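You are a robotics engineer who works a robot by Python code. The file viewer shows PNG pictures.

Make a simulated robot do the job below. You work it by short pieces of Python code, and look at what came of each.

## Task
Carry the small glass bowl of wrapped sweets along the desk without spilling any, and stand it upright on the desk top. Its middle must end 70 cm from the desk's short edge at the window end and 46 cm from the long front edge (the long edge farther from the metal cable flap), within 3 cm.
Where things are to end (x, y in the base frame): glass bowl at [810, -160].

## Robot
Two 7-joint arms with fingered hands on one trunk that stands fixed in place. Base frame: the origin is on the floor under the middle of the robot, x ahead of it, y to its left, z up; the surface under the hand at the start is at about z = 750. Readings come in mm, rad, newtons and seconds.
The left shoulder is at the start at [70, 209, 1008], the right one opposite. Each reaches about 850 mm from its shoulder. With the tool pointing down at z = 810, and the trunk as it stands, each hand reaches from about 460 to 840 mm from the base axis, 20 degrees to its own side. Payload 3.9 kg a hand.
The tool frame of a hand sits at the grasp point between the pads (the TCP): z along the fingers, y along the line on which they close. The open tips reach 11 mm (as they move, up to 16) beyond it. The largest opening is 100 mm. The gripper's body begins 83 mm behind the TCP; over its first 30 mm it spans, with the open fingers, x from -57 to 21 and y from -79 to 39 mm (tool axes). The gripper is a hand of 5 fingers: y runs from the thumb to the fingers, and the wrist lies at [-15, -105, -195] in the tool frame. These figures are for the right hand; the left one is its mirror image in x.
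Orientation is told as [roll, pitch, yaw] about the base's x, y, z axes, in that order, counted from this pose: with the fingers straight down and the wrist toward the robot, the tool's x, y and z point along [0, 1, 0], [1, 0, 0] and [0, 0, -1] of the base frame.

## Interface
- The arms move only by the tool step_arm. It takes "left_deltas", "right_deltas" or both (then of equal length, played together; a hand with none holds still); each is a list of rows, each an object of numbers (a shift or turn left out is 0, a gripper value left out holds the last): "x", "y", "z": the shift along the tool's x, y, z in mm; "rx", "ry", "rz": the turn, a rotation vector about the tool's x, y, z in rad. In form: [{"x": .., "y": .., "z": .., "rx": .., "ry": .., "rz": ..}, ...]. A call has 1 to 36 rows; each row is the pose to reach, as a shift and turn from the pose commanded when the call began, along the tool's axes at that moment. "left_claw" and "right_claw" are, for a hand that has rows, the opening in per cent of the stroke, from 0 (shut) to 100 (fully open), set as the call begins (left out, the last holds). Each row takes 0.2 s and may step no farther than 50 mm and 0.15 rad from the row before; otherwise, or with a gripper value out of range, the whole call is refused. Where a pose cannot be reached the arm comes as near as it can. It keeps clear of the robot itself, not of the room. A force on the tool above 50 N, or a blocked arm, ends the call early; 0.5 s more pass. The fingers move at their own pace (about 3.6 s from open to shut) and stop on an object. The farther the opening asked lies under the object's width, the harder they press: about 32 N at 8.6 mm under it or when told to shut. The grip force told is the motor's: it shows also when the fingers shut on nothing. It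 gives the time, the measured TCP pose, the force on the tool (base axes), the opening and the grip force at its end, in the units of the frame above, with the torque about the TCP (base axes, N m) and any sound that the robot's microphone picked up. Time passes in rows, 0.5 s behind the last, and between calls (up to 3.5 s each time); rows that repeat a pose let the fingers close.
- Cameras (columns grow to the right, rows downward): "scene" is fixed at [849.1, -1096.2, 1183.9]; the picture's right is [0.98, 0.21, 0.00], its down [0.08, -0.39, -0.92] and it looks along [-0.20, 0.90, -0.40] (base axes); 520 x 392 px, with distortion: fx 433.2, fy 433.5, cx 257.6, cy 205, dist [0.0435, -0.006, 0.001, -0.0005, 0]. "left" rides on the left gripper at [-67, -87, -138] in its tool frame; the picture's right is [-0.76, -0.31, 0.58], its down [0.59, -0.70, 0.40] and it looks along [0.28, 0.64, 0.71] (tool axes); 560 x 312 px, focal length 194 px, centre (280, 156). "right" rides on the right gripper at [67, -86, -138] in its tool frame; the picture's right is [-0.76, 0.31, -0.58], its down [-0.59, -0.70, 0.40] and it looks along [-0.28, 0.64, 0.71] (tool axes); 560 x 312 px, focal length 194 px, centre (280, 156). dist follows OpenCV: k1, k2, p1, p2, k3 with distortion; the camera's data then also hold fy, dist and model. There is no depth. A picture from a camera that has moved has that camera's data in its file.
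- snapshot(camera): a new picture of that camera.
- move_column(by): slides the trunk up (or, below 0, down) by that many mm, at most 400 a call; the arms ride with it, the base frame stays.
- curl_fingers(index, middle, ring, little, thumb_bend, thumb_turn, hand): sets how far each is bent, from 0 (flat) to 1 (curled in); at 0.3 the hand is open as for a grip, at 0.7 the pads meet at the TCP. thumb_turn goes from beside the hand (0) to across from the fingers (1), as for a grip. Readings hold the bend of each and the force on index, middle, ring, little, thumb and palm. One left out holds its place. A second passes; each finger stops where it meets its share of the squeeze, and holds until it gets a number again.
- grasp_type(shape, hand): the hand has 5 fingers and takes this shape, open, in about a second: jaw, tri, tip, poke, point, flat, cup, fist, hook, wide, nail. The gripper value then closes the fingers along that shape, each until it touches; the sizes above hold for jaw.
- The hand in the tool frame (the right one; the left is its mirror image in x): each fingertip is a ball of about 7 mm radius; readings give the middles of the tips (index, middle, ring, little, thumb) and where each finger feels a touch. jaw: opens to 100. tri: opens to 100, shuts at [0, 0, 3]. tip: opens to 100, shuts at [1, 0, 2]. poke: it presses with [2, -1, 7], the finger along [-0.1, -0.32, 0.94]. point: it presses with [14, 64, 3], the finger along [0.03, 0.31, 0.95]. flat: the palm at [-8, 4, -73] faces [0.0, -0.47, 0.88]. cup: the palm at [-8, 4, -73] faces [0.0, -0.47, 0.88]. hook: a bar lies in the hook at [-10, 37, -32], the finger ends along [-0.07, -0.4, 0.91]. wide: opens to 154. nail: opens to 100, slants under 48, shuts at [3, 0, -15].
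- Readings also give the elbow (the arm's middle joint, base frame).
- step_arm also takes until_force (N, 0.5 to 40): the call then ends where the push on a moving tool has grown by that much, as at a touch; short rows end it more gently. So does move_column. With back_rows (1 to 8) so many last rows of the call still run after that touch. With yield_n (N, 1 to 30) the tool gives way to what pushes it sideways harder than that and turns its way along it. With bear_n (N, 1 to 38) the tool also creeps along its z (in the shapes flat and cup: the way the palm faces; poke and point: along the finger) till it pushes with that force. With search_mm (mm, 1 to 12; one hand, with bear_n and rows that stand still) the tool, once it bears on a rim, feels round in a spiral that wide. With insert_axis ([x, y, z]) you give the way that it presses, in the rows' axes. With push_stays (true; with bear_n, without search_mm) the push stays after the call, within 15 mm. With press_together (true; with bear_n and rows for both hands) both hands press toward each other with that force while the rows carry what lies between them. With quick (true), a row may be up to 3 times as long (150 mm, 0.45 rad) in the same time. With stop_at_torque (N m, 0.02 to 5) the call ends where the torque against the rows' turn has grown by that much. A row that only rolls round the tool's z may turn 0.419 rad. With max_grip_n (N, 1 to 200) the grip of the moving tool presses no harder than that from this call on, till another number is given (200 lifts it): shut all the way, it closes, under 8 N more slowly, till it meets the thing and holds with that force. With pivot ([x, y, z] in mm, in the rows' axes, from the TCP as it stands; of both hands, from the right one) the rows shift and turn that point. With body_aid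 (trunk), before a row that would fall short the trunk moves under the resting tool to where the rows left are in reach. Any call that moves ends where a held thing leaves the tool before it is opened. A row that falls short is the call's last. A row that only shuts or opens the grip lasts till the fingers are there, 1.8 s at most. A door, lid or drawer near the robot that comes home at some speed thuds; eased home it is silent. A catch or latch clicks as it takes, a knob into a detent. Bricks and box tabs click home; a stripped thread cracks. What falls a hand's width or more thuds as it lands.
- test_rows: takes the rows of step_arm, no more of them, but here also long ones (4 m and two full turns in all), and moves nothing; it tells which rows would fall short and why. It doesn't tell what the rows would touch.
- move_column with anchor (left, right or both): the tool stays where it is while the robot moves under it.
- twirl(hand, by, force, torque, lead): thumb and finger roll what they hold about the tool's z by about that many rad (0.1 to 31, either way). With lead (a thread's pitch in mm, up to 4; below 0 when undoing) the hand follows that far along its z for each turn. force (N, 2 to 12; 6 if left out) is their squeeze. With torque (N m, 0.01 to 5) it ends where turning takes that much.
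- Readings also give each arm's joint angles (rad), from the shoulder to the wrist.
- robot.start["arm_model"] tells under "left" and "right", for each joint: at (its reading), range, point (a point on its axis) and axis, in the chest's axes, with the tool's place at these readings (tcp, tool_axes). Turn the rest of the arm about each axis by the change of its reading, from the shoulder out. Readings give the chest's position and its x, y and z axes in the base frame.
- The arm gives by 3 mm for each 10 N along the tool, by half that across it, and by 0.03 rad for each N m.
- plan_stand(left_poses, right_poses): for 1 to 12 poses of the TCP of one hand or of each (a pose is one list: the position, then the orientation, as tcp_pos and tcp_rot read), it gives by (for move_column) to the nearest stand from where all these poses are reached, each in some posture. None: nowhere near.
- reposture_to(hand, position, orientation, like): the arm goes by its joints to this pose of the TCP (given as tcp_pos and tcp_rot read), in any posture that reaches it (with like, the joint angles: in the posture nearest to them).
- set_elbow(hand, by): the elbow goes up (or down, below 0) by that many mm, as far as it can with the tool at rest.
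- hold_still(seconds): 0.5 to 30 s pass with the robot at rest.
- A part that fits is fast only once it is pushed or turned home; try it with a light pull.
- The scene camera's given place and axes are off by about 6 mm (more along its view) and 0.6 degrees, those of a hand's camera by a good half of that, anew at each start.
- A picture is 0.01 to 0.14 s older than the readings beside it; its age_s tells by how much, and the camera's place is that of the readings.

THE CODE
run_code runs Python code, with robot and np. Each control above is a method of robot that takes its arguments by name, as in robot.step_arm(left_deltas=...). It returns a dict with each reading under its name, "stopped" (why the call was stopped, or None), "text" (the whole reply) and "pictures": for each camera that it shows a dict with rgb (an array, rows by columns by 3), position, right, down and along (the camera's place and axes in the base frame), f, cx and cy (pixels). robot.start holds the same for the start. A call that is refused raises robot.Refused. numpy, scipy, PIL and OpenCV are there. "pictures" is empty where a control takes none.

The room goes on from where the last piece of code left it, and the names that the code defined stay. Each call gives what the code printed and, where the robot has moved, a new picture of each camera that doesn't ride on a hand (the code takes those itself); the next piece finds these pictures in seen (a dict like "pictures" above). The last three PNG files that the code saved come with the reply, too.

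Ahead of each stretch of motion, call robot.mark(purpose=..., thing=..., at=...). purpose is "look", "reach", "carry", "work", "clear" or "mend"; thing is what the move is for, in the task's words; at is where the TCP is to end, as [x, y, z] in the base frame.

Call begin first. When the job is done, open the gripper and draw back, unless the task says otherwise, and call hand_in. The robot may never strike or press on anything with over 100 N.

Request:
begin()

```text
The code runs in /workdir/runs/start0.
t: 0.0
left_tcp_pos: [509.7, 313.3, 1073.7]
left_tcp_rot: [0.0, 0.0, 0.11]
left_wrist_force: [-0.2, 0.3, -0.1]
left_ft_torque: [0.01, 0.0, -0.02]
left_finger_gap: 99.8
left_finger_force: 0.0
left_shape: jaw
left_bend: [0.3, 0.3, 0.3, 0.3, 0.3, 0.98]
left_finger forces: [0.0, 0.1, 0.0, 0.0, 0.1, 0.1]
left_fingertips: [[-5.9, 54.6, 1.2], [10.7, 57.4, 2.9], [27.4, 58.6, -0.4], [43.3, 53.7, -21.2], [1.2, -58.2, 3.1]]
left_joint angles: [2.922, 1.114, 0.742, 1.794, 1.271, 1.648, -3.011]
left_elbow: [124.4, 458.6, 1146.4]
right_tcp_pos: [523.1, -149.8, 1070.7]
right_tcp_rot: [0.0, 0.0, 0.11]
right_wrist_force: [-0.9, -0.3, 0.4]
right_ft_torque: [-0.01, -0.01, 0.02]
right_finger_gap: 100.0
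right_finger_force: 0.0
right_shape: jaw
right_bend: [0.3, 0.3, 0.3, 0.3, 0.3, 0.98]
right_finger forces: [0.1, 0.0, 0.1, 0.1, 0.0, 0.0]
right_fingertips: [[5.4, 55.1, 0.4], [-10.2, 57.2, 4.5], [-27.9, 57.3, 0.4], [-43.2, 53.5, -20.7], [0.0, -58.4, 3.1]]
right_joint angles: [2.786, 0.768, 0.857, 1.805, 1.574, 1.379, -2.812]
right_elbow: [166.2, -389.9, 1211.1]
trunk travel left (down, up): [-649.0, 191.0]
chest position: [-0.6, -0.1, 1008.0]
chest axes: [[1.0, 0.0, 0.0], [0.0, 1.0, 0.0], [0.0, 0.0, 1.0]]
at 0 s; pictures: scene
```

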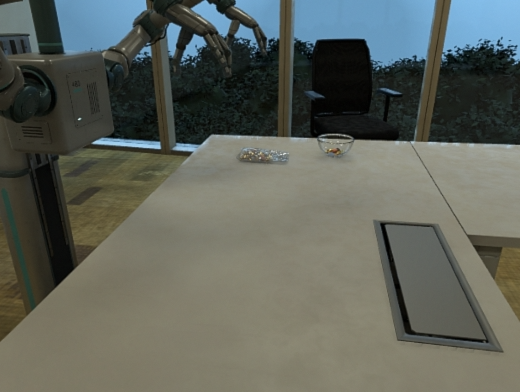

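```python
import numpy as np, cv2
from PIL import Image
print(robot.start.keys())
P={}
for c in ['scene','left','right']:
    r=robot.snapshot(camera=c)
    p=r['pictures'][c]; P[c]=p
    print(c,{k:v for k,v in p.items() if k!='rgb'})
    im=Image.fromarray(p['rgb'])
    im.resize((im.width*2,im.height*2),Image.LANCZOS).save(f'{c}.png')
print(robot.start['arm_model'])
```

```text
dict_keys(['stopped', 'text', 't', 'left_tcp_pos', 'left_tcp_rot', 'left_wrist_force', 'left_ft_torque', 'left_finger_gap', 'left_finger_force', 'left_shape', 'left_bend', 'left_finger forces', 'left_fingertips', 'left_joint angles', 'left_elbow', 'right_tcp_pos', 'right_tcp_rot', 'right_wrist_force', 'right_ft_torque', 'right_finger_gap', 'right_finger_force', 'right_shape', 'right_bend', 'right_finger forces', 'right_fingertips', 'right_joint angles', 'right_elbow', 'trunk travel left (down, up)', 'chest position', 'chest axes', 'pictures', 'arm_model'])
scene {'position': array([  849.1, -1096.2,  1183.9]), 'right': array([0.9769, 0.2139, 0.    ]), 'down': array([ 0.0846, -0.3862, -0.9185]), 'along': array([-0.1965,  0.8973, -0.3954]), 'f': 433.2, 'cx': 257.6, 'cy': 205.0, 'fy': 433.5, 'dist': array([ 0.0435, -0.006 ,  0.001 , -0.0005,  0.    ]), 'model': 'radial', 'age_s': 0.114}
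left {'position': array([ 431.6,  238.3, 1212.7]), 'right': array([-0.2217, -0.786 , -0.5772]), 'down': array([-0.7631,  0.5083, -0.3991]), 'along': array([ 0.6071,  0.352 , -0.7124]), 'f': 194.5, 'cx': 280.0, 'cy': 156.0, 'age_s': 0.031}
right {'position': array([ 429.7,  -92.2, 1206.7]), 'right': array([ 0.3881, -0.7186,  0.577 ]), 'down': array([-0.6335, -0.6628, -0.3992]), 'along': array([ 0.6694, -0.2107, -0.7125]), 'f': 194.5, 'cx': 280.0, 'cy': 156.0, 'age_s': 0.043}
{'left': {'at': [2.92238, 1.11387, 0.74176, 1.79507, 1.27043, 1.64777, -3.00999], 'range': [[-1.15192, 2.96706], [-0.40143, 2.56563], [-2.56563, 2.56563], [0.03491, 2.51327], [-2.86234, 2.86234], [-2.86234, 2.86234], [-3.00197, 3.00197]], 'point': [[70.0, 139.5, 0.0], [70.0, 208.7, 0.0], [78.3, 286.3, 37.2], [122.9, 458.5, 136.9], [218.5, 429.6, 187.2], [403.7, 317.3, 261.7], [436.6, 320.9, 217.7]], 'axis': [[0.0, -1.0, 0.0], [-0.9761, 0.0, 0.2174], [-0.0959, -0.8974, -0.4306], [0.5156, 0.3252, -0.7927], [-0.8088, 0.4902, -0.325], [-0.3026, 0.8308, 0.4672], [-0.5983, -0.065, 0.7986]], 'slides': [False, False, False, False, False, False, False], 'tcp': [510.0, 313.7, 66.7], 'tool_axes': [[-0.1091, 0.994, -0.0008], [0.994, 0.1091, 0.0], [0.0001, -0.0008, -1.0]]}, 'right': {'at': [2.78624, 0.76794, 0.85783, 1.80432, 1.57394, 1.37933, -2.81155], 'range': [[-1.15192, 2.96706], [-0.40143, 2.56563], [-2.56563, 2.56563], [0.03491, 2.51327], [-2.86234, 2.86234], [-2.86234, 2.86234], [-3.00197, 3.00197]], 'point': [[70.0, -139.5, 0.0], [70.0, -208.7, 0.0], [91.6, -268.8, 58.3], [165.7, -392.8, 202.2], [255.6, -334.7, 234.4], [419.8, -176.6, 257.8], [452.7, -173.0, 213.8]], 'axis': [[0.0, -1.0, 0.0], [0.9375, 0.0, -0.3479], [0.2502, -0.6947, 0.6744], [-0.5511, 0.4705, 0.6891], [0.7165, 0.6901, 0.1018], [-0.0135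, 0.8226, -0.5685], [0.5982, 0.0659, -0.7986]], 'slides': [False, False, False, False, False, False, False], 'tcp': [522.7, -150.2, 62.8], 'tool_axes': [[-0.1098, 0.994, -0.0002], [0.994, 0.1098, 0.0001], [0.0001, -0.0001, -1.0]]}}
at 0 s; pictures: scene.png, left.png, right.png
```

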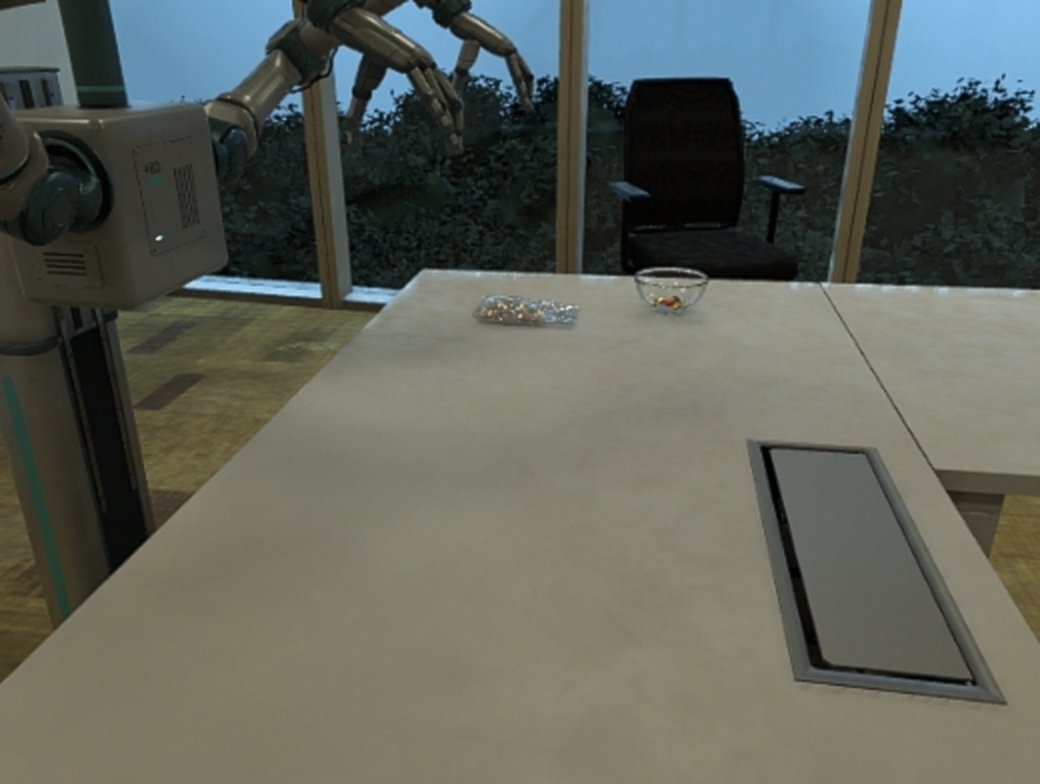

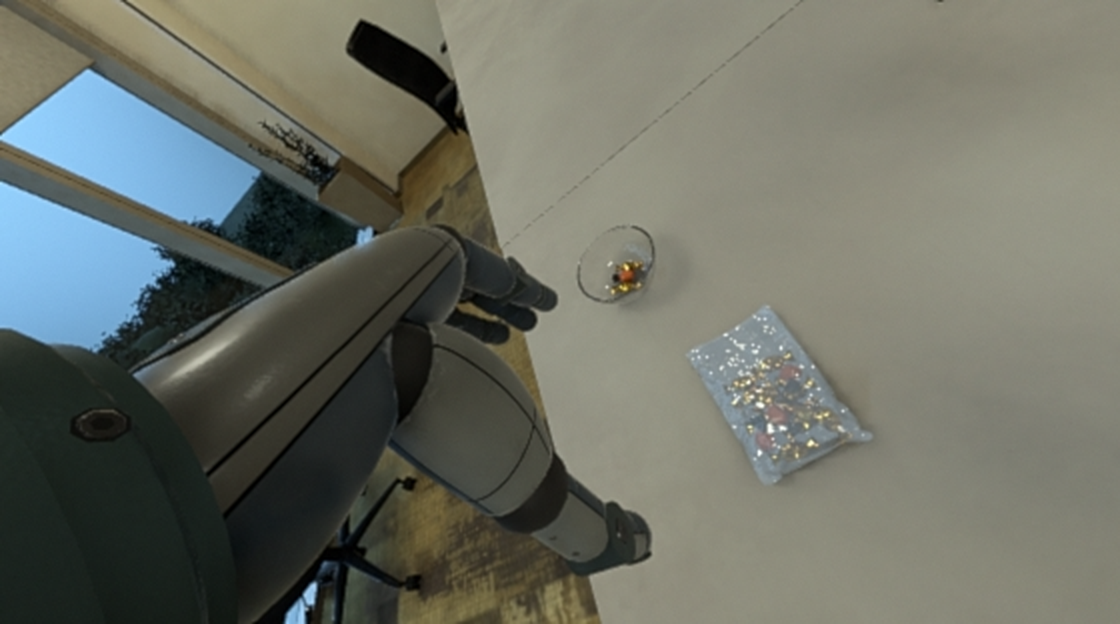

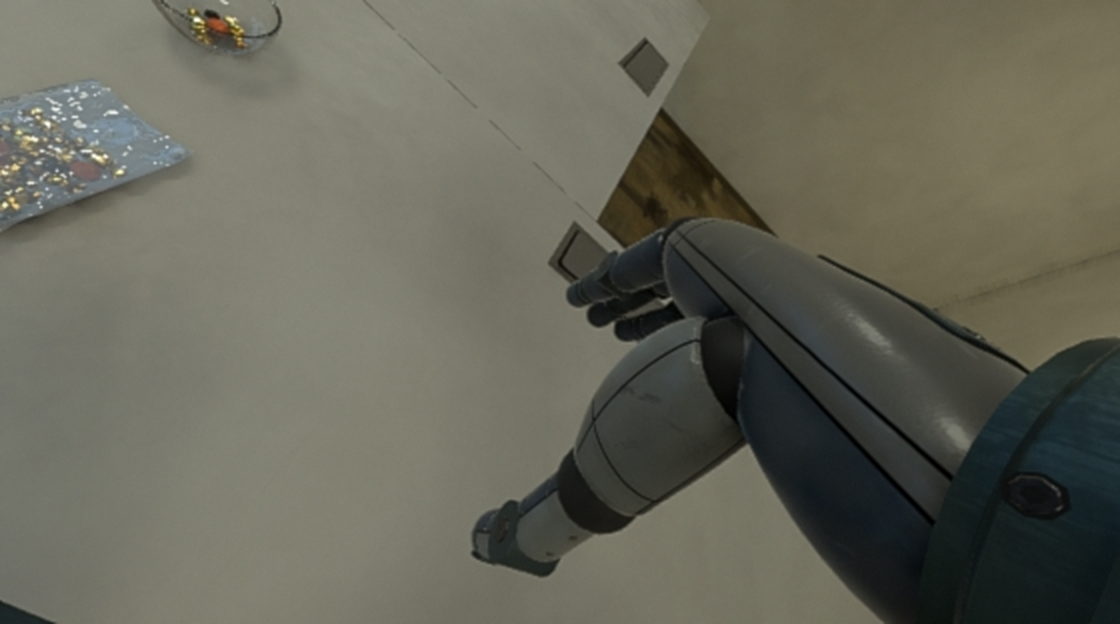

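```python
def crop(p,box,s,name):
    im=Image.fromarray(p['rgb']).crop(box)
    im.resize((im.width*s,im.height*s),Image.BICUBIC).save(name)
crop(P['scene'],(306,122,366,168),16,'a.png')
crop(P['left'],(278,102,338,162),14,'b.png')
crop(P['right'],(70,0,160,50),10,'c.png')
def ray(p,u,v):
    if 'dist' in p:
        K=np.array([[p['f'],0,p['cx']],[0,p['fy'],p['cy']],[0,0,1]])
        x,y=cv2.undistortPoints(np.array([[[u,v]]],float),K,np.array(p['dist']))[0,0]
    else:
        x=(u-p['cx'])/p['f'];y=(v-p['cy'])/p['f']
    d=x*p['right']+y*p['down']+p['along']
    return d/np.linalg.norm(d)
def onz(p,u,v,z=750):
    d=ray(p,u,v);return p['position']+d*(z-p['position'][2])/d[2]
def proj(p,X):
    X=np.atleast_2d(X)-p['position']
    z=X@p['along'];x=X@p['right']/z;y=X@p['down']/z
    if 'dist' in p:
        k1,k2,p1,p2,k3=p['dist'];r2=x*x+y*y;k=1+k1*r2+k2*r2**2+k3*r2**3
        x,y=x*k+2*p1*x*y+p2*(r2+2*x*x),y*k+p1*(r2+2*y*y)+2*p2*x*y
    return np.c_[x*p['f']+p['cx'],y*p.get('fy',p['f'])+p['cy']]
np.set_printoptions(precision=1,suppress=True)
s=P['scene']
for uv in [(211,134.5),(410,141),(0,342),(467,235),(336,156),(374,220),(502,351)]:
    print(uv,onz(s,*uv))
for uv in [(252,123),(299,305),(401,0),(314,140)]:
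    print(uv,onz(P['left'],*uv))
for uv in [(299,110),(182,0),(288,111),(274,131),(110,18)]:
    print(uv,onz(P['right'],*uv))
```

```text
(211, 134.5) [293.7 555.2 750. ]
(410, 141) [1070.6  618.2  750. ]
(0, 342) [ 376.7 -679.5  750. ]
(467, 235) [1111.6 -174.4  750. ]
(336, 156) [805.2 360.9 750. ]
(374, 220) [ 918.4 -139.7  750. ]
(502, 351) [1080.9 -544.9  750. ]
(252, 123) [1064.8  550.5  750. ]
(299, 305) [432.  524.5 750. ]
(401, 0) [1097.4  -97.1  750. ]
(314, 140) [805.8 340.7 750. ]
(299, 110) [1126.6 -193.1  750. ]
(182, 0) [1086.3  364.5  750. ]
(288, 111) [1066.8 -158.8  750. ]
(274, 131) [ 926.7 -161.7  750. ]
(110, 18) [811.1 342.  750. ]
at 0 s; pictures: a.png, b.png, c.png
```

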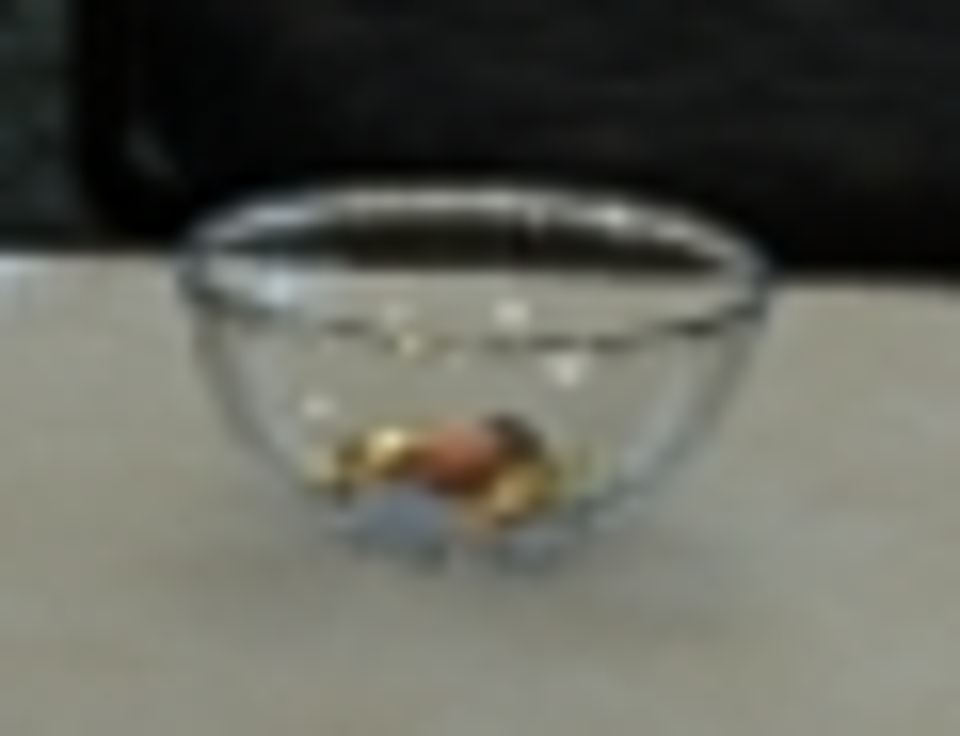

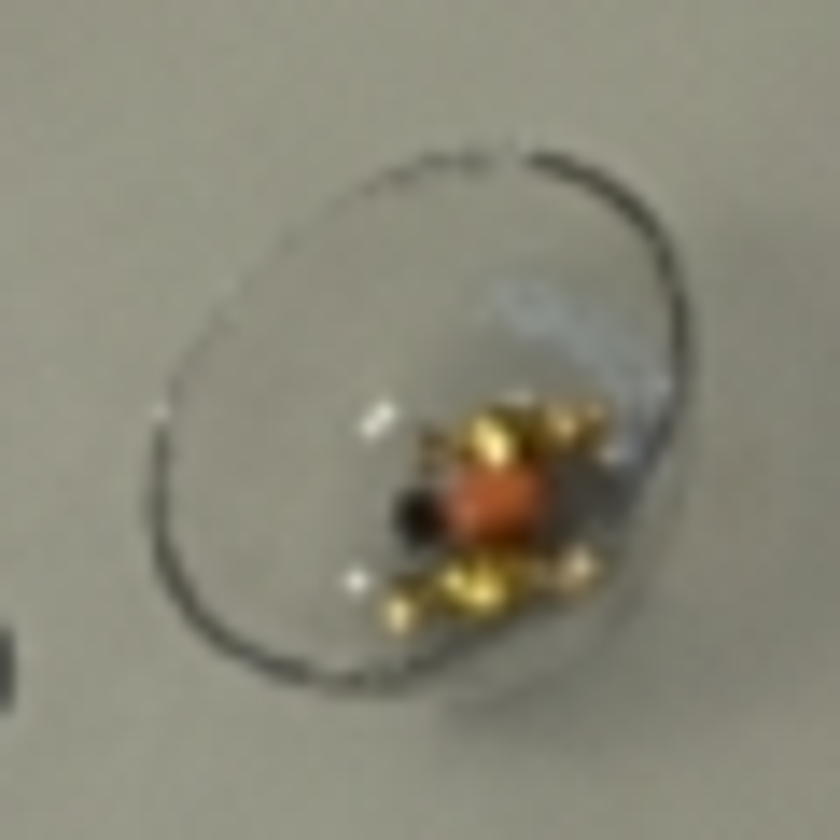

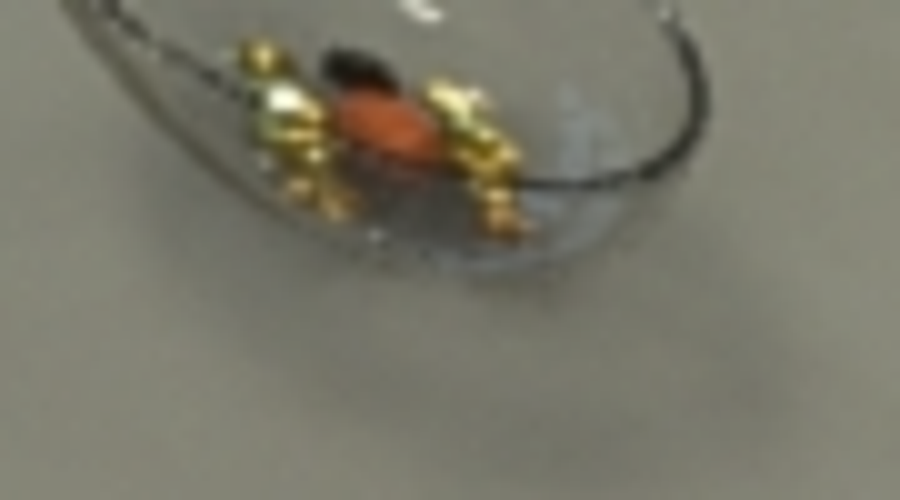

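```python
from scipy.optimize import least_squares
def cv(pts,box,s): return [((x/s+box[0]-0.5),(y/s+box[1]-0.5)) for x,y in pts]
obs={'scene':cv([(183,270),(230,225),(330,198),(450,192),(600,208),(720,245),(770,285),(730,322),(620,342),(500,343),(340,328),(240,305)],(306,122),16),
'left':cv([(540,158),(620,195),(670,270),(684,350),(665,450),(440,665),(360,685),(260,668),(185,605),(157,520),(165,410),(290,245),(370,185),(450,160)],(278,102),14),
'right':cv([(105,10),(160,50),(220,85),(540,185),(620,182),(680,155),(702,100),(680,35)],(70,0),10)}
def res(q,cams):
    out=[]
    for c in cams:
        for u,v in obs[c]:
            th=np.linspace(0,2*np.pi,1500)
            C=np.c_[q[0]+q[3]*np.cos(th),q[1]+q[3]*np.sin(th),np.full_like(th,q[2])]
            uv=proj(P[c],C)
            out.append(np.min(np.hypot(uv[:,0]-u,uv[:,1]-v)))
    return np.array(out)
for cams in [['scene','left','right'],['left','right'],['scene','left']]:
    f=least_squares(res,[800,340,810,60],args=(cams,),diff_step=1e-4)
    print(cams,f.x,np.round(f.fun,1))
for c in obs:
    for z in [800,810,820]:
        X=np.array([onz(P[c],u,v,z) for u,v in obs[c]])
        f=least_squares(lambda q:np.hypot(X[:,0]-q[0],X[:,1]-q[1])-q[2],[800,340,60]);print(c,z,f.x)
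# bag
for uv in [(343,178),(383,152),(436,218),(385,243)]: print(onz(P['left'],*uv,755))
```

```text
['scene', 'left', 'right'] [796.5 334.2 815.9  60.2] [0.9 0.2 0.9 1.  0.9 0.6 0.8 0.1 0.6 0.9 1.  1.  1.1 1.3 1.1 0.4 0.3 0.6
 0.6 0.1 0.3 0.6 0.2 1.  0.6 0.9 0.2 0.1 0.1 0.5 1.1 1.5 1.  0.1]
['left', 'right'] [801.1 336.6 809.8  59.8] [0.2 0.3 0.2 0.2 0.7 0.6 0.6 0.1 0.3 0.4 0.1 0.4 0.  0.2 0.3 0.4 0.5 0.6
 0.1 0.4 0.5 0.3]
['scene', 'left'] [794.8 335.3 817.2  59.2] [0.8 0.2 0.4 0.7 0.6 0.5 1.5 0.7 0.1 0.3 0.5 0.6 0.3 0.3 0.2 0.3 0.8 0.6
 0.5 0.1 0.6 0.7 0.2 0.7 0.2 0.4]
scene 800 [796.3 407.5  63.5]
scene 810 [797.7 368.3  61.9]
scene 820 [799.  329.1  60.2]
left 800 [808.8 338.9  61.3]
left 810 [799.6 336.4  59.8]
left 820 [790.5 334.   58.3]
right 800 [811.8 348.3  61.7]
right 810 [802.4 337.4  60.2]
right 820 [793.  326.6  58.7]
[649.2 313.4 755. ]
[660.7 204.4 755. ]
[497.  197.4 755. ]
[487.2 297.3 755. ]
at 0 s; pictures: none, as the robot has not moved
```

```python
from scipy.spatial.transform import Rotation as Rot, Slerp
R0=np.array([[0,1,0],[1,0,0],[0,0,-1.]]).T
def Rm(rpy): return Rot.from_euler('xyz',rpy).as_matrix()@R0
print(np.round(Rm([0,0,.11]).T,3).tolist())
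cur=dict(p=np.array(robot.start['left_tcp_pos']),R=Rm(robot.start['left_tcp_rot']))
def rows(poses,c=None):
    c=c or cur;out=[]
    for p,R in poses:
        d=c['R'].T@(np.array(p)-c['p']);rv=Rot.from_matrix(c['R'].T@R).as_rotvec()
        out.append(dict(zip(['x','y','z','rx','ry','rz'],map(float,[*d,*rv]))))
    return out
def gp(c,yaw,r=53,z=791): return np.array([c[0]-r*np.cos(yaw),c[1]-r*np.sin(yaw),z])
B=np.array([800,336.]);T=np.array([810,-160.])
for pit in [-0.6]:
  for y0,y1 in [(0.11,-0.35),(0,-0.35),(-0.15,-0.35),(0,-0.15)]:
    Rg=Rm([0,pit,y0]);Rp=Rm([0,pit,y1]);g=gp(B,y0);t=gp(T,y1)
    print(pit,y0,y1,robot.plan_stand(left_poses=[[*g,0,pit,y0],[*t,0,pit,y1]])['text'])
    up=np.array([0,0,60.])
    print(robot.test_rows(left_deltas=rows([(g-80*Rg[:,2],Rg),(g,Rg),(g+up,Rg),(t+up,Rp),(t,Rp),(t-80*Rp[:,2],Rp)]))['text'])
```

```text
[[-0.11, 0.994, 0.0], [0.994, 0.11, 0.0], [0.0, 0.0, -1.0]]
-0.6 0.11 -0.35 by: -100.0
every row is in reach
left fingertips at the last pose, as now bent (base frame): [[758.0, -147.0, 889.0], [768.0, -133.0, 887.0], [772.0, -116.0, 891.0], [763.0, -97.0, 906.0], [674.0, -110.0, 823.0]]
-0.6 0 -0.35 by: -100.0
every row is in reach
left fingertips at the last pose, as now bent (base frame): [[758.0, -147.0, 889.0], [768.0, -133.0, 887.0], [772.0, -116.0, 891.0], [763.0, -97.0, 906.0], [674.0, -110.0, 823.0]]
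-0.6 -0.15 -0.35 by: -100.0
every row is in reach
left fingertips at the last pose, as now bent (base frame): [[758.0, -147.0, 889.0], [768.0, -133.0, 887.0], [772.0, -116.0, 891.0], [763.0, -97.0, 906.0], [674.0, -110.0, 823.0]]
-0.6 0 -0.15 by: -100.0
every row is in reach
left fingertips at the last pose, as now bent (base frame): [[757.0, -158.0, 889.0], [763.0, -142.0, 887.0], [764.0, -125.0, 891.0], [752.0, -108.0, 906.0], [667.0, -138.0, 823.0]]
at 0 s; pictures: scene
```

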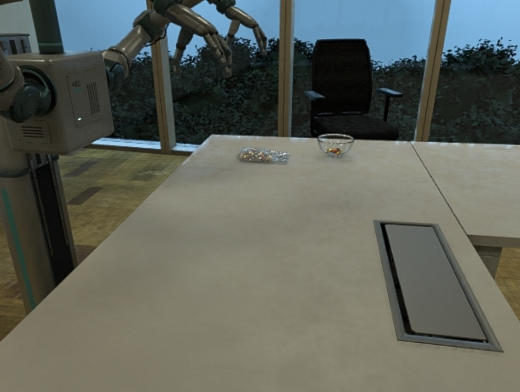

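```python
M=robot.start['arm_model']['left']
def fk(q,cz=1008):
    Rr=np.eye(3);t=np.zeros(3);pts=[]
    for i in range(7):
        a=np.array(M['axis'][i]);p=np.array(M['point'][i])
        pts.append(Rr@p+t)
        Ri=Rot.from_rotvec(a/np.linalg.norm(a)*(q[i]-M['at'][i])).as_matrix()
        t=t+Rr@(p-Ri@p);Rr=Rr@Ri
    o=np.array([0,0,cz])
    return Rr@np.array(M['tcp'])+t+o,Rr@np.array(M['tool_axes']).T,np.array(pts)+o
lo,hi=np.array(M['range']).T
def ik(p,R,q0,cz=1008,w=1.0):
    q0=np.clip(q0,lo+1e-3,hi-1e-3)
    def f(q):
        a,b,_=fk(q,cz);return np.r_[a-p,300*Rot.from_matrix(b@R.T).as_rotvec(),w*(q-q0)]
    s=least_squares(f,q0,bounds=(lo,hi));return s.x,np.linalg.norm(s.fun[:6])
pit=-0.6;y0=0;y1=-0.35
Rg=Rm([0,pit,y0]);Rp=Rm([0,pit,y1]);g=gp(B,y0);t=gp(T,y1)
way=[(cur['p'],cur['R']),(g-80*Rg[:,2],Rg),(g,Rg),(g+up,Rg),(t+up,Rp),(t,Rp),(t-80*Rp[:,2],Rp)]
q=np.array(M['at'])
for a,b in zip(way,way[1:]):
    sl=Slerp([0,1],Rot.from_matrix([a[1],b[1]]))
    for s_ in np.linspace(0,1,9)[1:]:
        q,e=ik(a[0]+(b[0]-a[0])*s_,sl(s_).as_matrix(),q)
    pts=fk(q)[2]
    print(np.round(q,2).tolist(),round(e,2),pts[3],pts[5])
print(robot.plan_stand(left_poses=[[*g,0,pit,y0]])['text'],robot.plan_stand(left_poses=[[*t,0,pit,y1]])['text'])
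```

```text
[1.98, 1.18, 0.93, 1.69, 0.19, 0.5, -1.76] 0.01 [ 198.6  465.7 1044.7] [504.8 351.  958.5]
[1.67, 1.01, 1.1, 1.42, -0.06, 0.41, -1.48] 0.0 [ 246.   438.8 1011.9] [550.  351.  892.4]
[1.91, 1.01, 0.94, 1.47, 0.22, 0.41, -1.66] 0.0 [ 238.6  440.7 1049.2] [550.  351.  952.4]
[1.71, -0.01, 1.12, 0.98, 0.39, 0.61, -1.72] 0.0 [ 356.9  179.4 1036.2] [580.3 -60.2 952.5]
[1.58, -0.04, 1.12, 0.91, 0.2, 0.59, -1.59] 0.0 [357.1 170.9 997.9] [580.3 -60.2 892.4]
[1.79, 0.14, 1.12, 1.3, 0.25, 0.77, -1.64] 0.0 [ 354.9  221.3 1059.2] [537.8 -44.7 958.5]
by: -100.0 by: -100.0
at 0 s; pictures: scene
```

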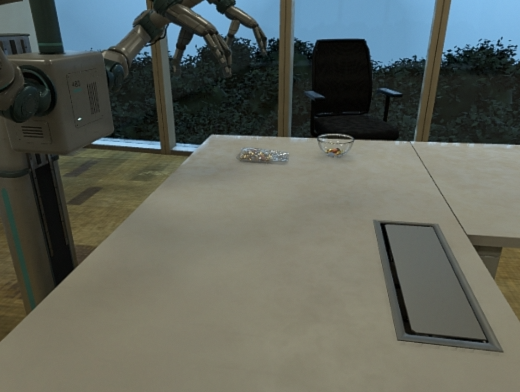

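```python
def show(r):
    for k in ['stopped','t','left_tcp_pos','left_tcp_rot','left_wrist_force','left_ft_torque','left_finger_gap','left_finger_force','left_bend','left_finger forces','left_fingertips','left_joint angles','left_elbow','chest position']:
        print(k,r.get(k))
def lines(r): print('\n'.join(l for l in r['text'].split('\n') if not l.startswith('right_')))
def ease(n): 
    s=np.arange(1,n+1)/n;return 3*s**2-2*s**3
def seg(p1,R1,n,c=None):
    c=c or cur
    sl=Slerp([0,1],Rot.from_matrix([c['R'],R1]))
    return [(c['p']+(np.array(p1)-c['p'])*s,sl(min(s,1)).as_matrix()) for s in ease(n)]
def go(poses,**kw):
    r=robot.step_arm(left_deltas=rows(poses),**kw)
    if r['stopped']:
        cur['p']=np.array(r['left_tcp_pos']);cur['R']=Rm(r['left_tcp_rot'])
    else:
        cur['p']=np.array(poses[-1][0]);cur['R']=poses[-1][1]
    lines(r);return r
pre=g-70*Rg[:,2]
robot.mark(purpose='reach',thing='glass bowl',at=[float(v) for v in g])
r=robot.grasp_type(shape='tri',hand='left');lines(r)
r=go(seg(pre,Rg,13),left_claw=42)
p=robot.snapshot(camera='left')['pictures']['left'];P['l2']=p
crop(p,(0,0,560,312),2,'a.png')
```

```text
t: 0.9
left_tcp_pos: [509.6, 313.2, 1073.7]
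left_tcp_rot: [0.0, 0.0, 0.11]
left_wrist_force: [0.4, -0.2, 1.0]
left_ft_torque: [0.01, 0.01, 0.0]
left_finger_gap: 99.8
left_finger_force: 0.2
left_shape: tri
left_bend: [0.31, 0.3, 0.91, 0.92, 0.29, 0.98]
left_finger forces: [0.1, 0.0, 0.1, 0.0, 0.0, 0.0]
left_fingertips: [[-8.4, 54.5, -0.1], [9.0, 56.7, 4.3], [24.4, -14.9, -35.3], [34.8, -14.5, -43.1], [1.2, -58.2, 3.1]]
left_joint angles: [2.922, 1.114, 0.742, 1.796, 1.271, 1.648, -3.009]
left_elbow: [124.4, 458.6, 1146.4]
trunk travel left (down, up): [-649.0, 191.0]
chest position: [-0.6, -0.1, 1008.0]
chest axes: [[1.0, 0.0, 0.0], [0.0, 1.0, 0.0], [0.0, 0.0, 1.0]]
t: 4.0
left_tcp_pos: [707.0, 336.2, 849.5]
left_tcp_rot: [-0.002, -0.599, 0.001]
left_wrist_force: [-0.8, 0.0, 0.6]
left_ft_torque: [0.04, 0.01, 0.01]
left_finger_gap: 37.7
left_finger_force: 0.0
left_shape: tri
left_bend: [0.53, 0.53, 0.94, 0.96, 0.54, 1.0]
left_finger forces: [0.1, 0.0, 0.0, 0.0, 0.0, 0.0]
left_fingertips: [[-8.7, 27.7, 4.2], [9.7, 28.1, 5.0], [23.0, -16.9, -41.2], [33.3, -16.6, -48.7], [0.1, -29.2, 3.6]]
left_joint angles: [1.946, 1.155, 0.948, 1.662, 0.164, 0.485, -1.717]
left_elbow: [205.8, 465.0, 1042.2]
left joints allow a turn about the tool's z of: [2.269, -3.142]
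trunk travel left (down, up): [-649.0, 191.0]
chest position: [-0.6, -0.1, 1007.5]
chest axes: [[1.0, 0.0, 0.0], [0.0, 1.0, 0.0], [0.0, 0.0, 1.0]]
at 4 s; pictures: scene, a.png
```

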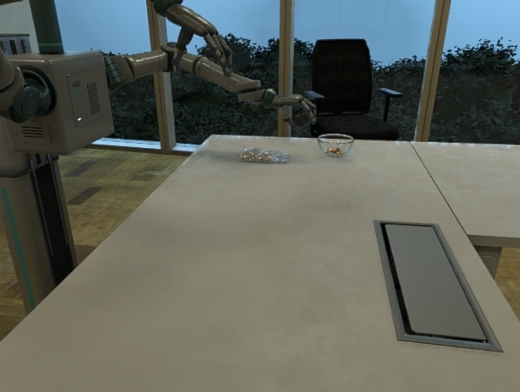

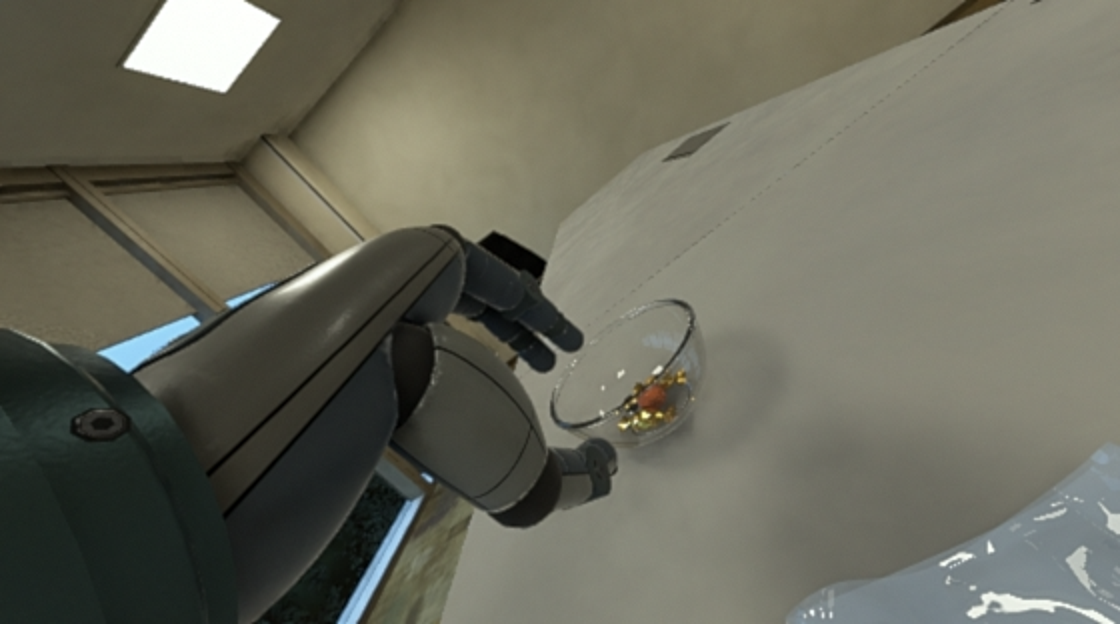

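```python
p=P['l2'];box=(260,140,365,235);S=10
crop(p,box,S,'a.png')
from PIL import ImageDraw
def circ(c,r,z,n=72):
    th=np.linspace(0,2*np.pi,n);return np.c_[c[0]+r*np.cos(th),c[1]+r*np.sin(th),np.full(n,z)]
def overlay(p,box,S,Xs,name):
    im=Image.fromarray(p['rgb']).crop(box);im=im.resize((im.width*S,im.height*S),Image.BICUBIC);d=ImageDraw.Draw(im)
    for X,col in Xs:
        for u,v in proj(p,X):
            x=(u+.5-box[0])*S;y=(v+.5-box[1])*S;d.ellipse([x-2,y-2,x+2,y+2],fill=col)
    im.save(name)
tips=np.array(r['left_tcp_pos'])+np.array(r['left_fingertips'])@Rm(r['left_tcp_rot']).T
overlay(p,box,S,[(circ(B,60,810),'red'),(circ(B,54.5,790),'lime'),(circ(B,25,750),'blue'),(tips,'yellow')],'b.png')
```

```text
at 4 s; pictures: a.png, b.png
```

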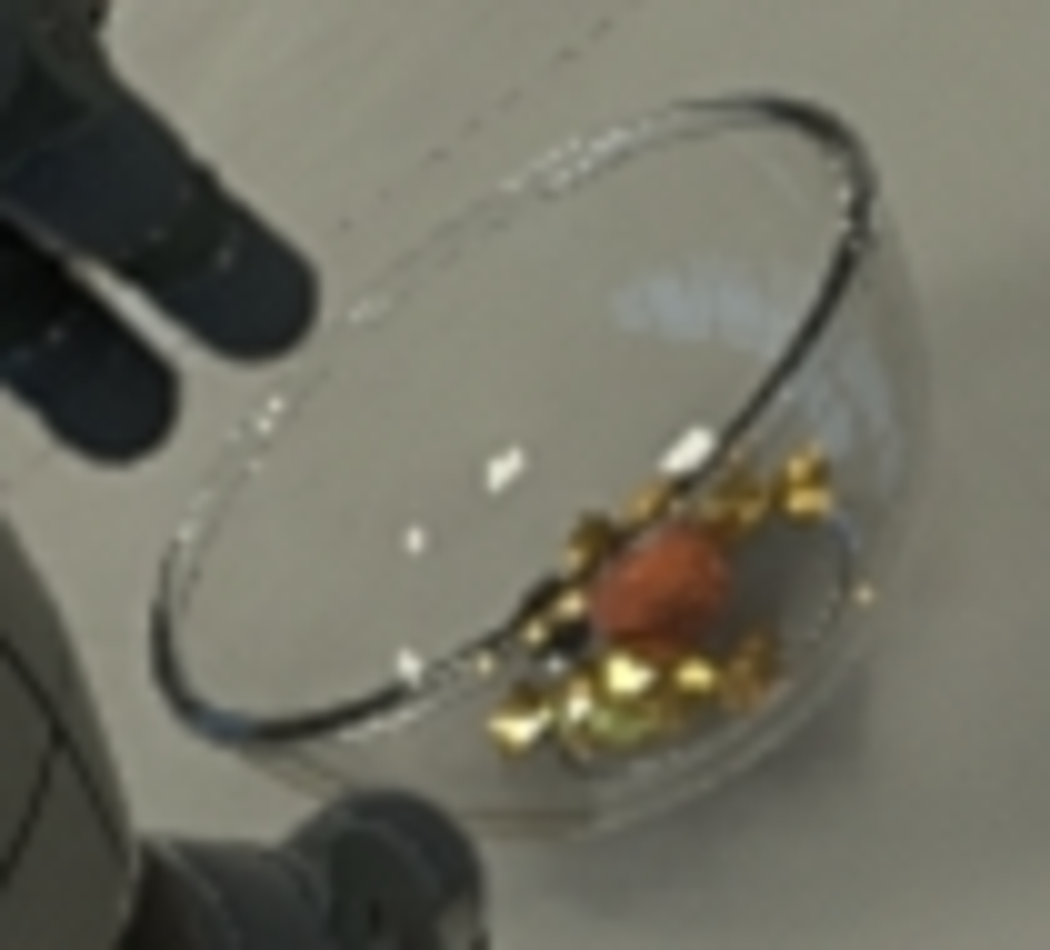

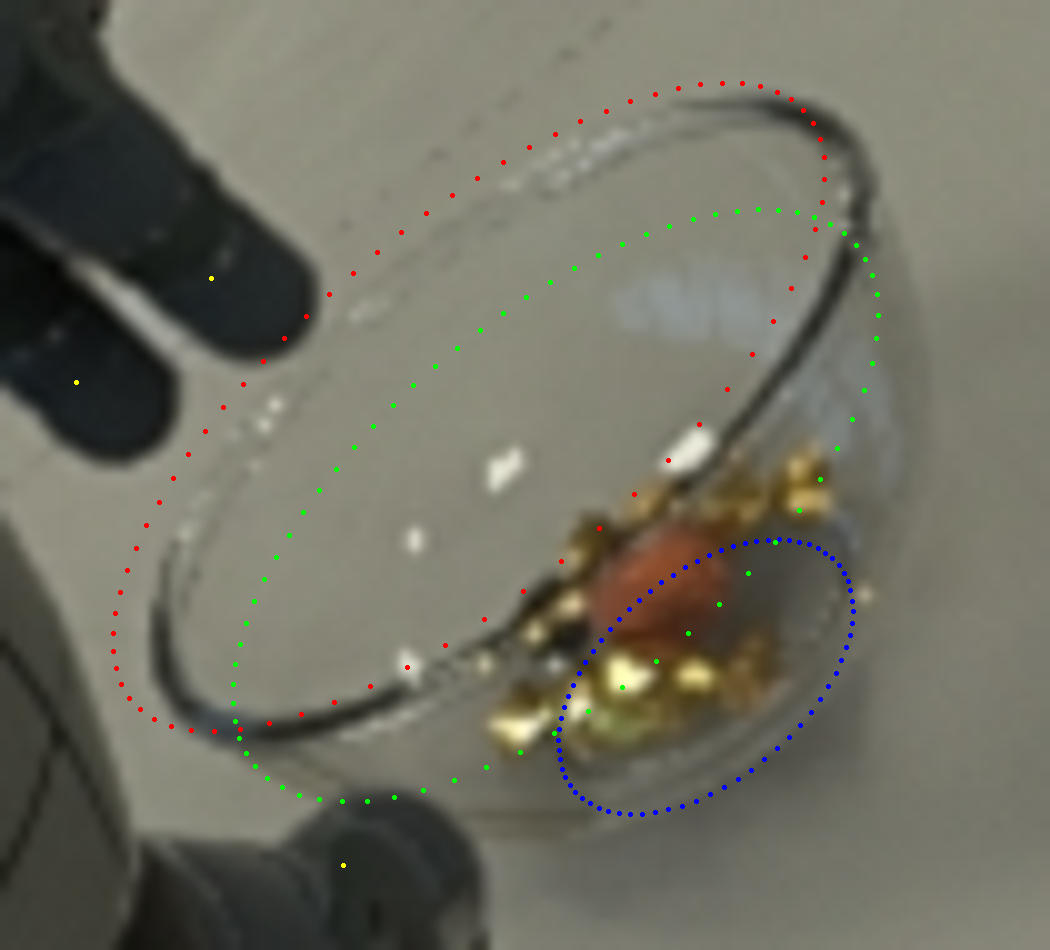

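```python
obs['l2']=cv([(700,112),(780,110),(835,138),(862,200),(835,285),(790,360),(735,435),(680,490),(510,635),(370,705),(280,730),(200,718),(163,660),(170,580),(255,440),(365,312),(470,225),(580,158)],(260,140),10)
tipuv=np.array(cv([(256,298),(118,403)],(260,140),10))
Rt={'left':Rm([0,0,.11]),'l2':Rm(r['left_tcp_rot'])}
def corr(p,Rtool,e):
    dR=Rot.from_rotvec(Rtool@e[3:]).as_matrix();o=dict(p)
    o['position']=p['position']+Rtool@e[:3]
    for k in ['right','down','along']:o[k]=dR@p[k]
    return o
def cres(p,q,uvs):
    uv=proj(p,circ(q,q[3],q[2],721));out=[]
    for u in np.array(uvs):
        i=np.argmin(np.linalg.norm(uv[:-1]-u,axis=1));d=uv[i+1]-uv[i];d/=np.linalg.norm(d);w=u-uv[i]
        out.append(d[0]*w[1]-d[1]*w[0])
    return np.array(out)
sig=np.array([2.5,2.5,2.5,.005,.005,.005])
def F(x):
    q=x[:4];e=x[4:10]*sig;er=x[10:16]*sig;es=x[16:22]*sig*2
    o=[cres(corr(P[c],Rt[c],e),q,obs[c])/.5 for c in ['left','l2']]
    o.append(cres(corr(P['right'],np.eye(3),er),q,obs['right'])/.5)
    o.append(cres(corr(P['scene'],np.eye(3),es),q,obs['scene'])/.5)
    o.append((proj(corr(P['l2'],Rt['l2'],e),tips[:2])-tipuv).ravel()/1.0)
    o.append(x[4:]);return np.concatenate(o)
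f=least_squares(F,np.r_[800,336,810,60,np.zeros(18)])
print(f.x[:4],np.round(f.x[4:10]*sig,4).tolist(),f.x[10:],np.sqrt(np.diag(np.linalg.inv(f.jac.T@f.jac)))[:4],f.cost)
EL=f.x[4:10]*sig;ER=f.x[10:16]*sig;ES=f.x[16:22]*sig*2;Q=f.x[:4]
pc=corr(P['l2'],Rt['l2'],EL)
overlay(pc,box,S,[(circ(Q,Q[3],Q[2]),'red'),(circ(Q,55,790),'lime'),(circ(Q,50,780),'cyan'),(circ(Q,43,768),'magenta'),(circ(Q,27,750),'blue'),(tips,'yellow')],'b.png')
overlay(corr(P['scene'],np.eye(3),ES),(306,122,366,168),16,[(circ(Q,Q[3],Q[2]),'red'),(circ(Q,55,790),'lime'),(circ(Q,50,780),'cyan'),(circ(Q,43,768),'magenta'),(circ(Q,27,750),'blue')],'c.png')
```

```text
[812.2 337.7 804.3  60.9] [3.2102, 1.3151, -3.1246, -0.0041, -0.0036, 0.0072] [ 0.7 -0.7 -0.1 -0.5 -0.5 -1.1  0.3 -0.3 -0.4 -0.7 -0.4 -0.8] [2.  1.  1.  0.5] 14.217592413262572
at 4 s; pictures: b.png, c.png
```

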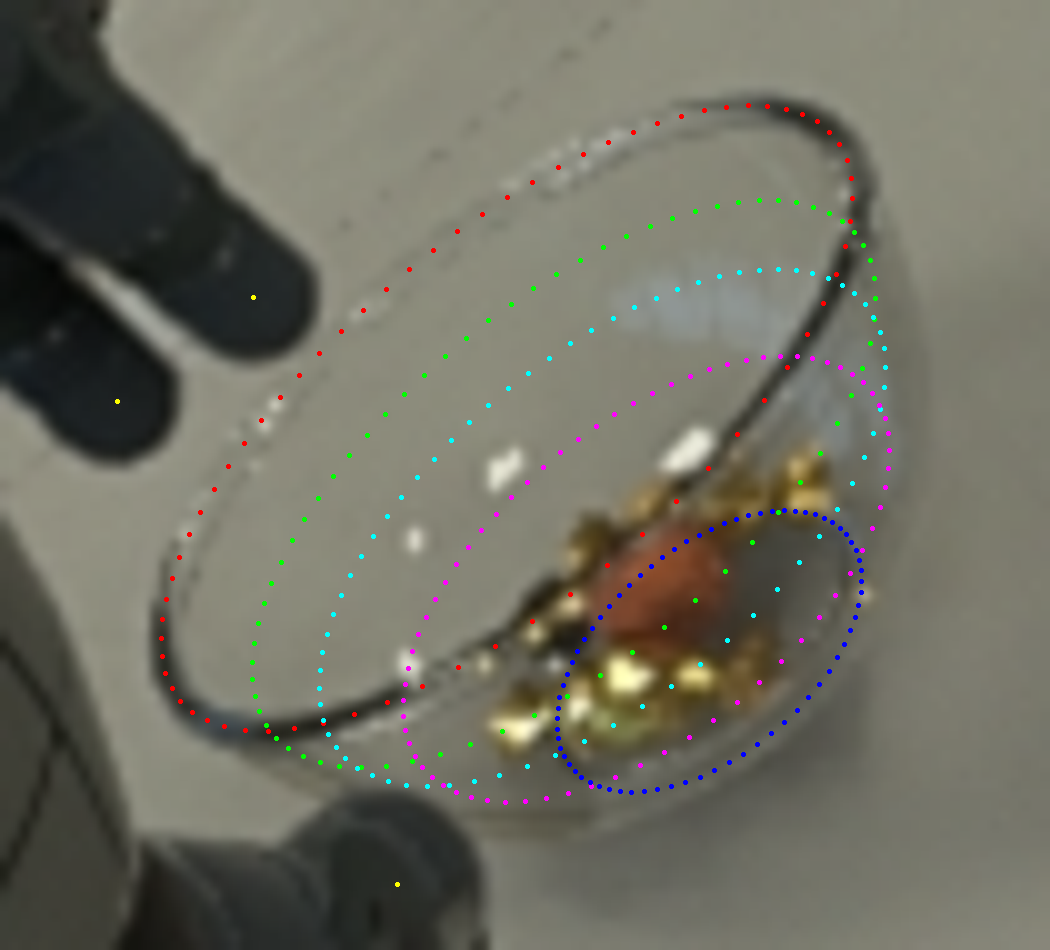

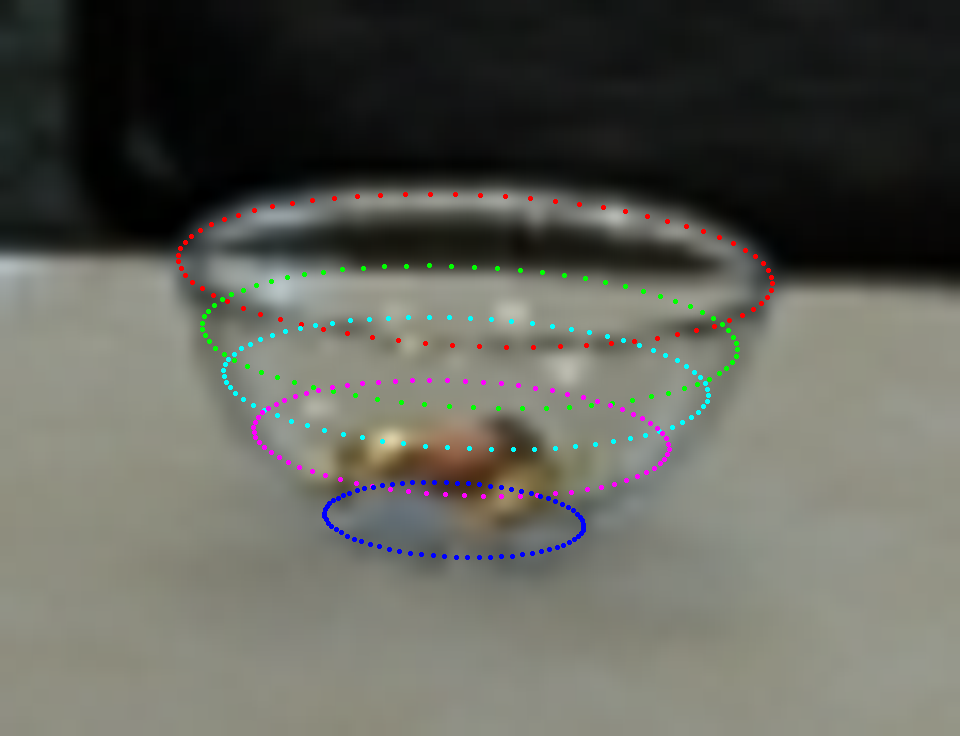

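```python
def F2(x,wt,wr):
    q=x[:4];e=x[4:10]*sig;er=x[10:16]*sig;es=x[16:22]*sig*2
    o=[cres(corr(P[c],Rt[c],e),q,obs[c])/wr for c in ['left','l2']]
    o.append(cres(corr(P['right'],np.eye(3),er),q,obs['right'])/wr)
    o.append(cres(corr(P['scene'],np.eye(3),es),q,obs['scene'])/wr)
    o.append((proj(corr(P['l2'],Rt['l2'],e),tips[:2])-tipuv).ravel()*wt)
    o.append(x[4:]);return np.concatenate(o)
for wt,wr in [(0,.5),(0,1.5),(.5,1.5),(1,1.5)]:
    f2=least_squares(F2,np.r_[800,336,810,60,np.zeros(18)],args=(wt,wr));print(wt,wr,f2.x[:10],f2.cost,np.sqrt(np.diag(np.linalg.inv(f2.jac.T@f2.jac)))[:4])
```

```text
0 0.5 [811.6 336.7 803.   60.8   1.    0.1  -0.9  -0.8  -0.8   1.4] 13.840789735759321 [2.2 2.5 2.  0.5]
0 1.5 [807.2 336.3 803.6  59.9   0.5   0.2  -0.5  -0.1  -0.2   0.6] 3.7947378436655437 [3.8 3.  2.6 1. ]
0.5 1.5 [808.4 337.4 805.1  60.1   0.9   0.7  -1.   -0.3  -0.1   0.6] 4.480267476423886 [3.6 1.9 2.  1. ]
1 1.5 [808.7 337.7 805.6  60.1   0.9   0.8  -1.2  -0.3  -0.1   0.6] 4.678422766620744 [3.6 1.6 1.8 1. ]
at 4 s; pictures: none, as the robot has not moved
```

```python
B=np.array([810.5,337.5])
g=np.array([753.5,337.3,788.5])
robot.mark(purpose='reach',thing='glass bowl',at=[float(v) for v in g])
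r=go(seg(g,Rg,7))
p=robot.snapshot(camera='left')['pictures']['left'];P['l3']=p;Rt['l3']=Rm(r['left_tcp_rot'])
box3=(240,100,400,250)
crop(p,box3,6,'a.png')
tips3=np.array(r['left_tcp_pos'])+np.array(r['left_fingertips'])@Rt['l3'].T
overlay(corr(p,Rt['l3'],EL),box3,6,[(circ(Q,Q[3],Q[2]),'red'),(tips3,'yellow')],'b.png')
crop(robot.snapshot(camera='scene')['pictures']['scene'],(260,100,370,170),9,'c.png')
```

```text
t: 5.8
left_tcp_pos: [753.6, 337.3, 789.9]
left_tcp_rot: [-0.002, -0.599, 0.001]
left_wrist_force: [0.5, -0.2, 0.3]
left_ft_torque: [0.02, -0.01, -0.01]
left_finger_gap: 37.7
left_finger_force: 0.0
left_shape: tri
left_bend: [0.53, 0.53, 0.94, 0.96, 0.54, 1.0]
left_finger forces: [0.0, 0.0, 0.0, 0.0, 0.0, 0.0]
left_fingertips: [[-8.7, 27.7, 4.2], [9.7, 28.1, 5.0], [23.0, -16.9, -41.2], [33.3, -16.6, -48.7], [0.1, -29.2, 3.6]]
left_joint angles: [1.672, 0.984, 1.087, 1.379, -0.054, 0.387, -1.449]
left_elbow: [252.3, 436.1, 1012.6]
left joints allow a turn about the tool's z of: [1.396, -2.269]
trunk travel left (down, up): [-649.0, 191.0]
chest position: [-0.6, -0.1, 1007.5]
chest axes: [[1.0, 0.0, 0.0], [0.0, 1.0, 0.0], [0.0, 0.0, 1.0]]
at 6 s; pictures: scene, a.png, b.png, c.png
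```

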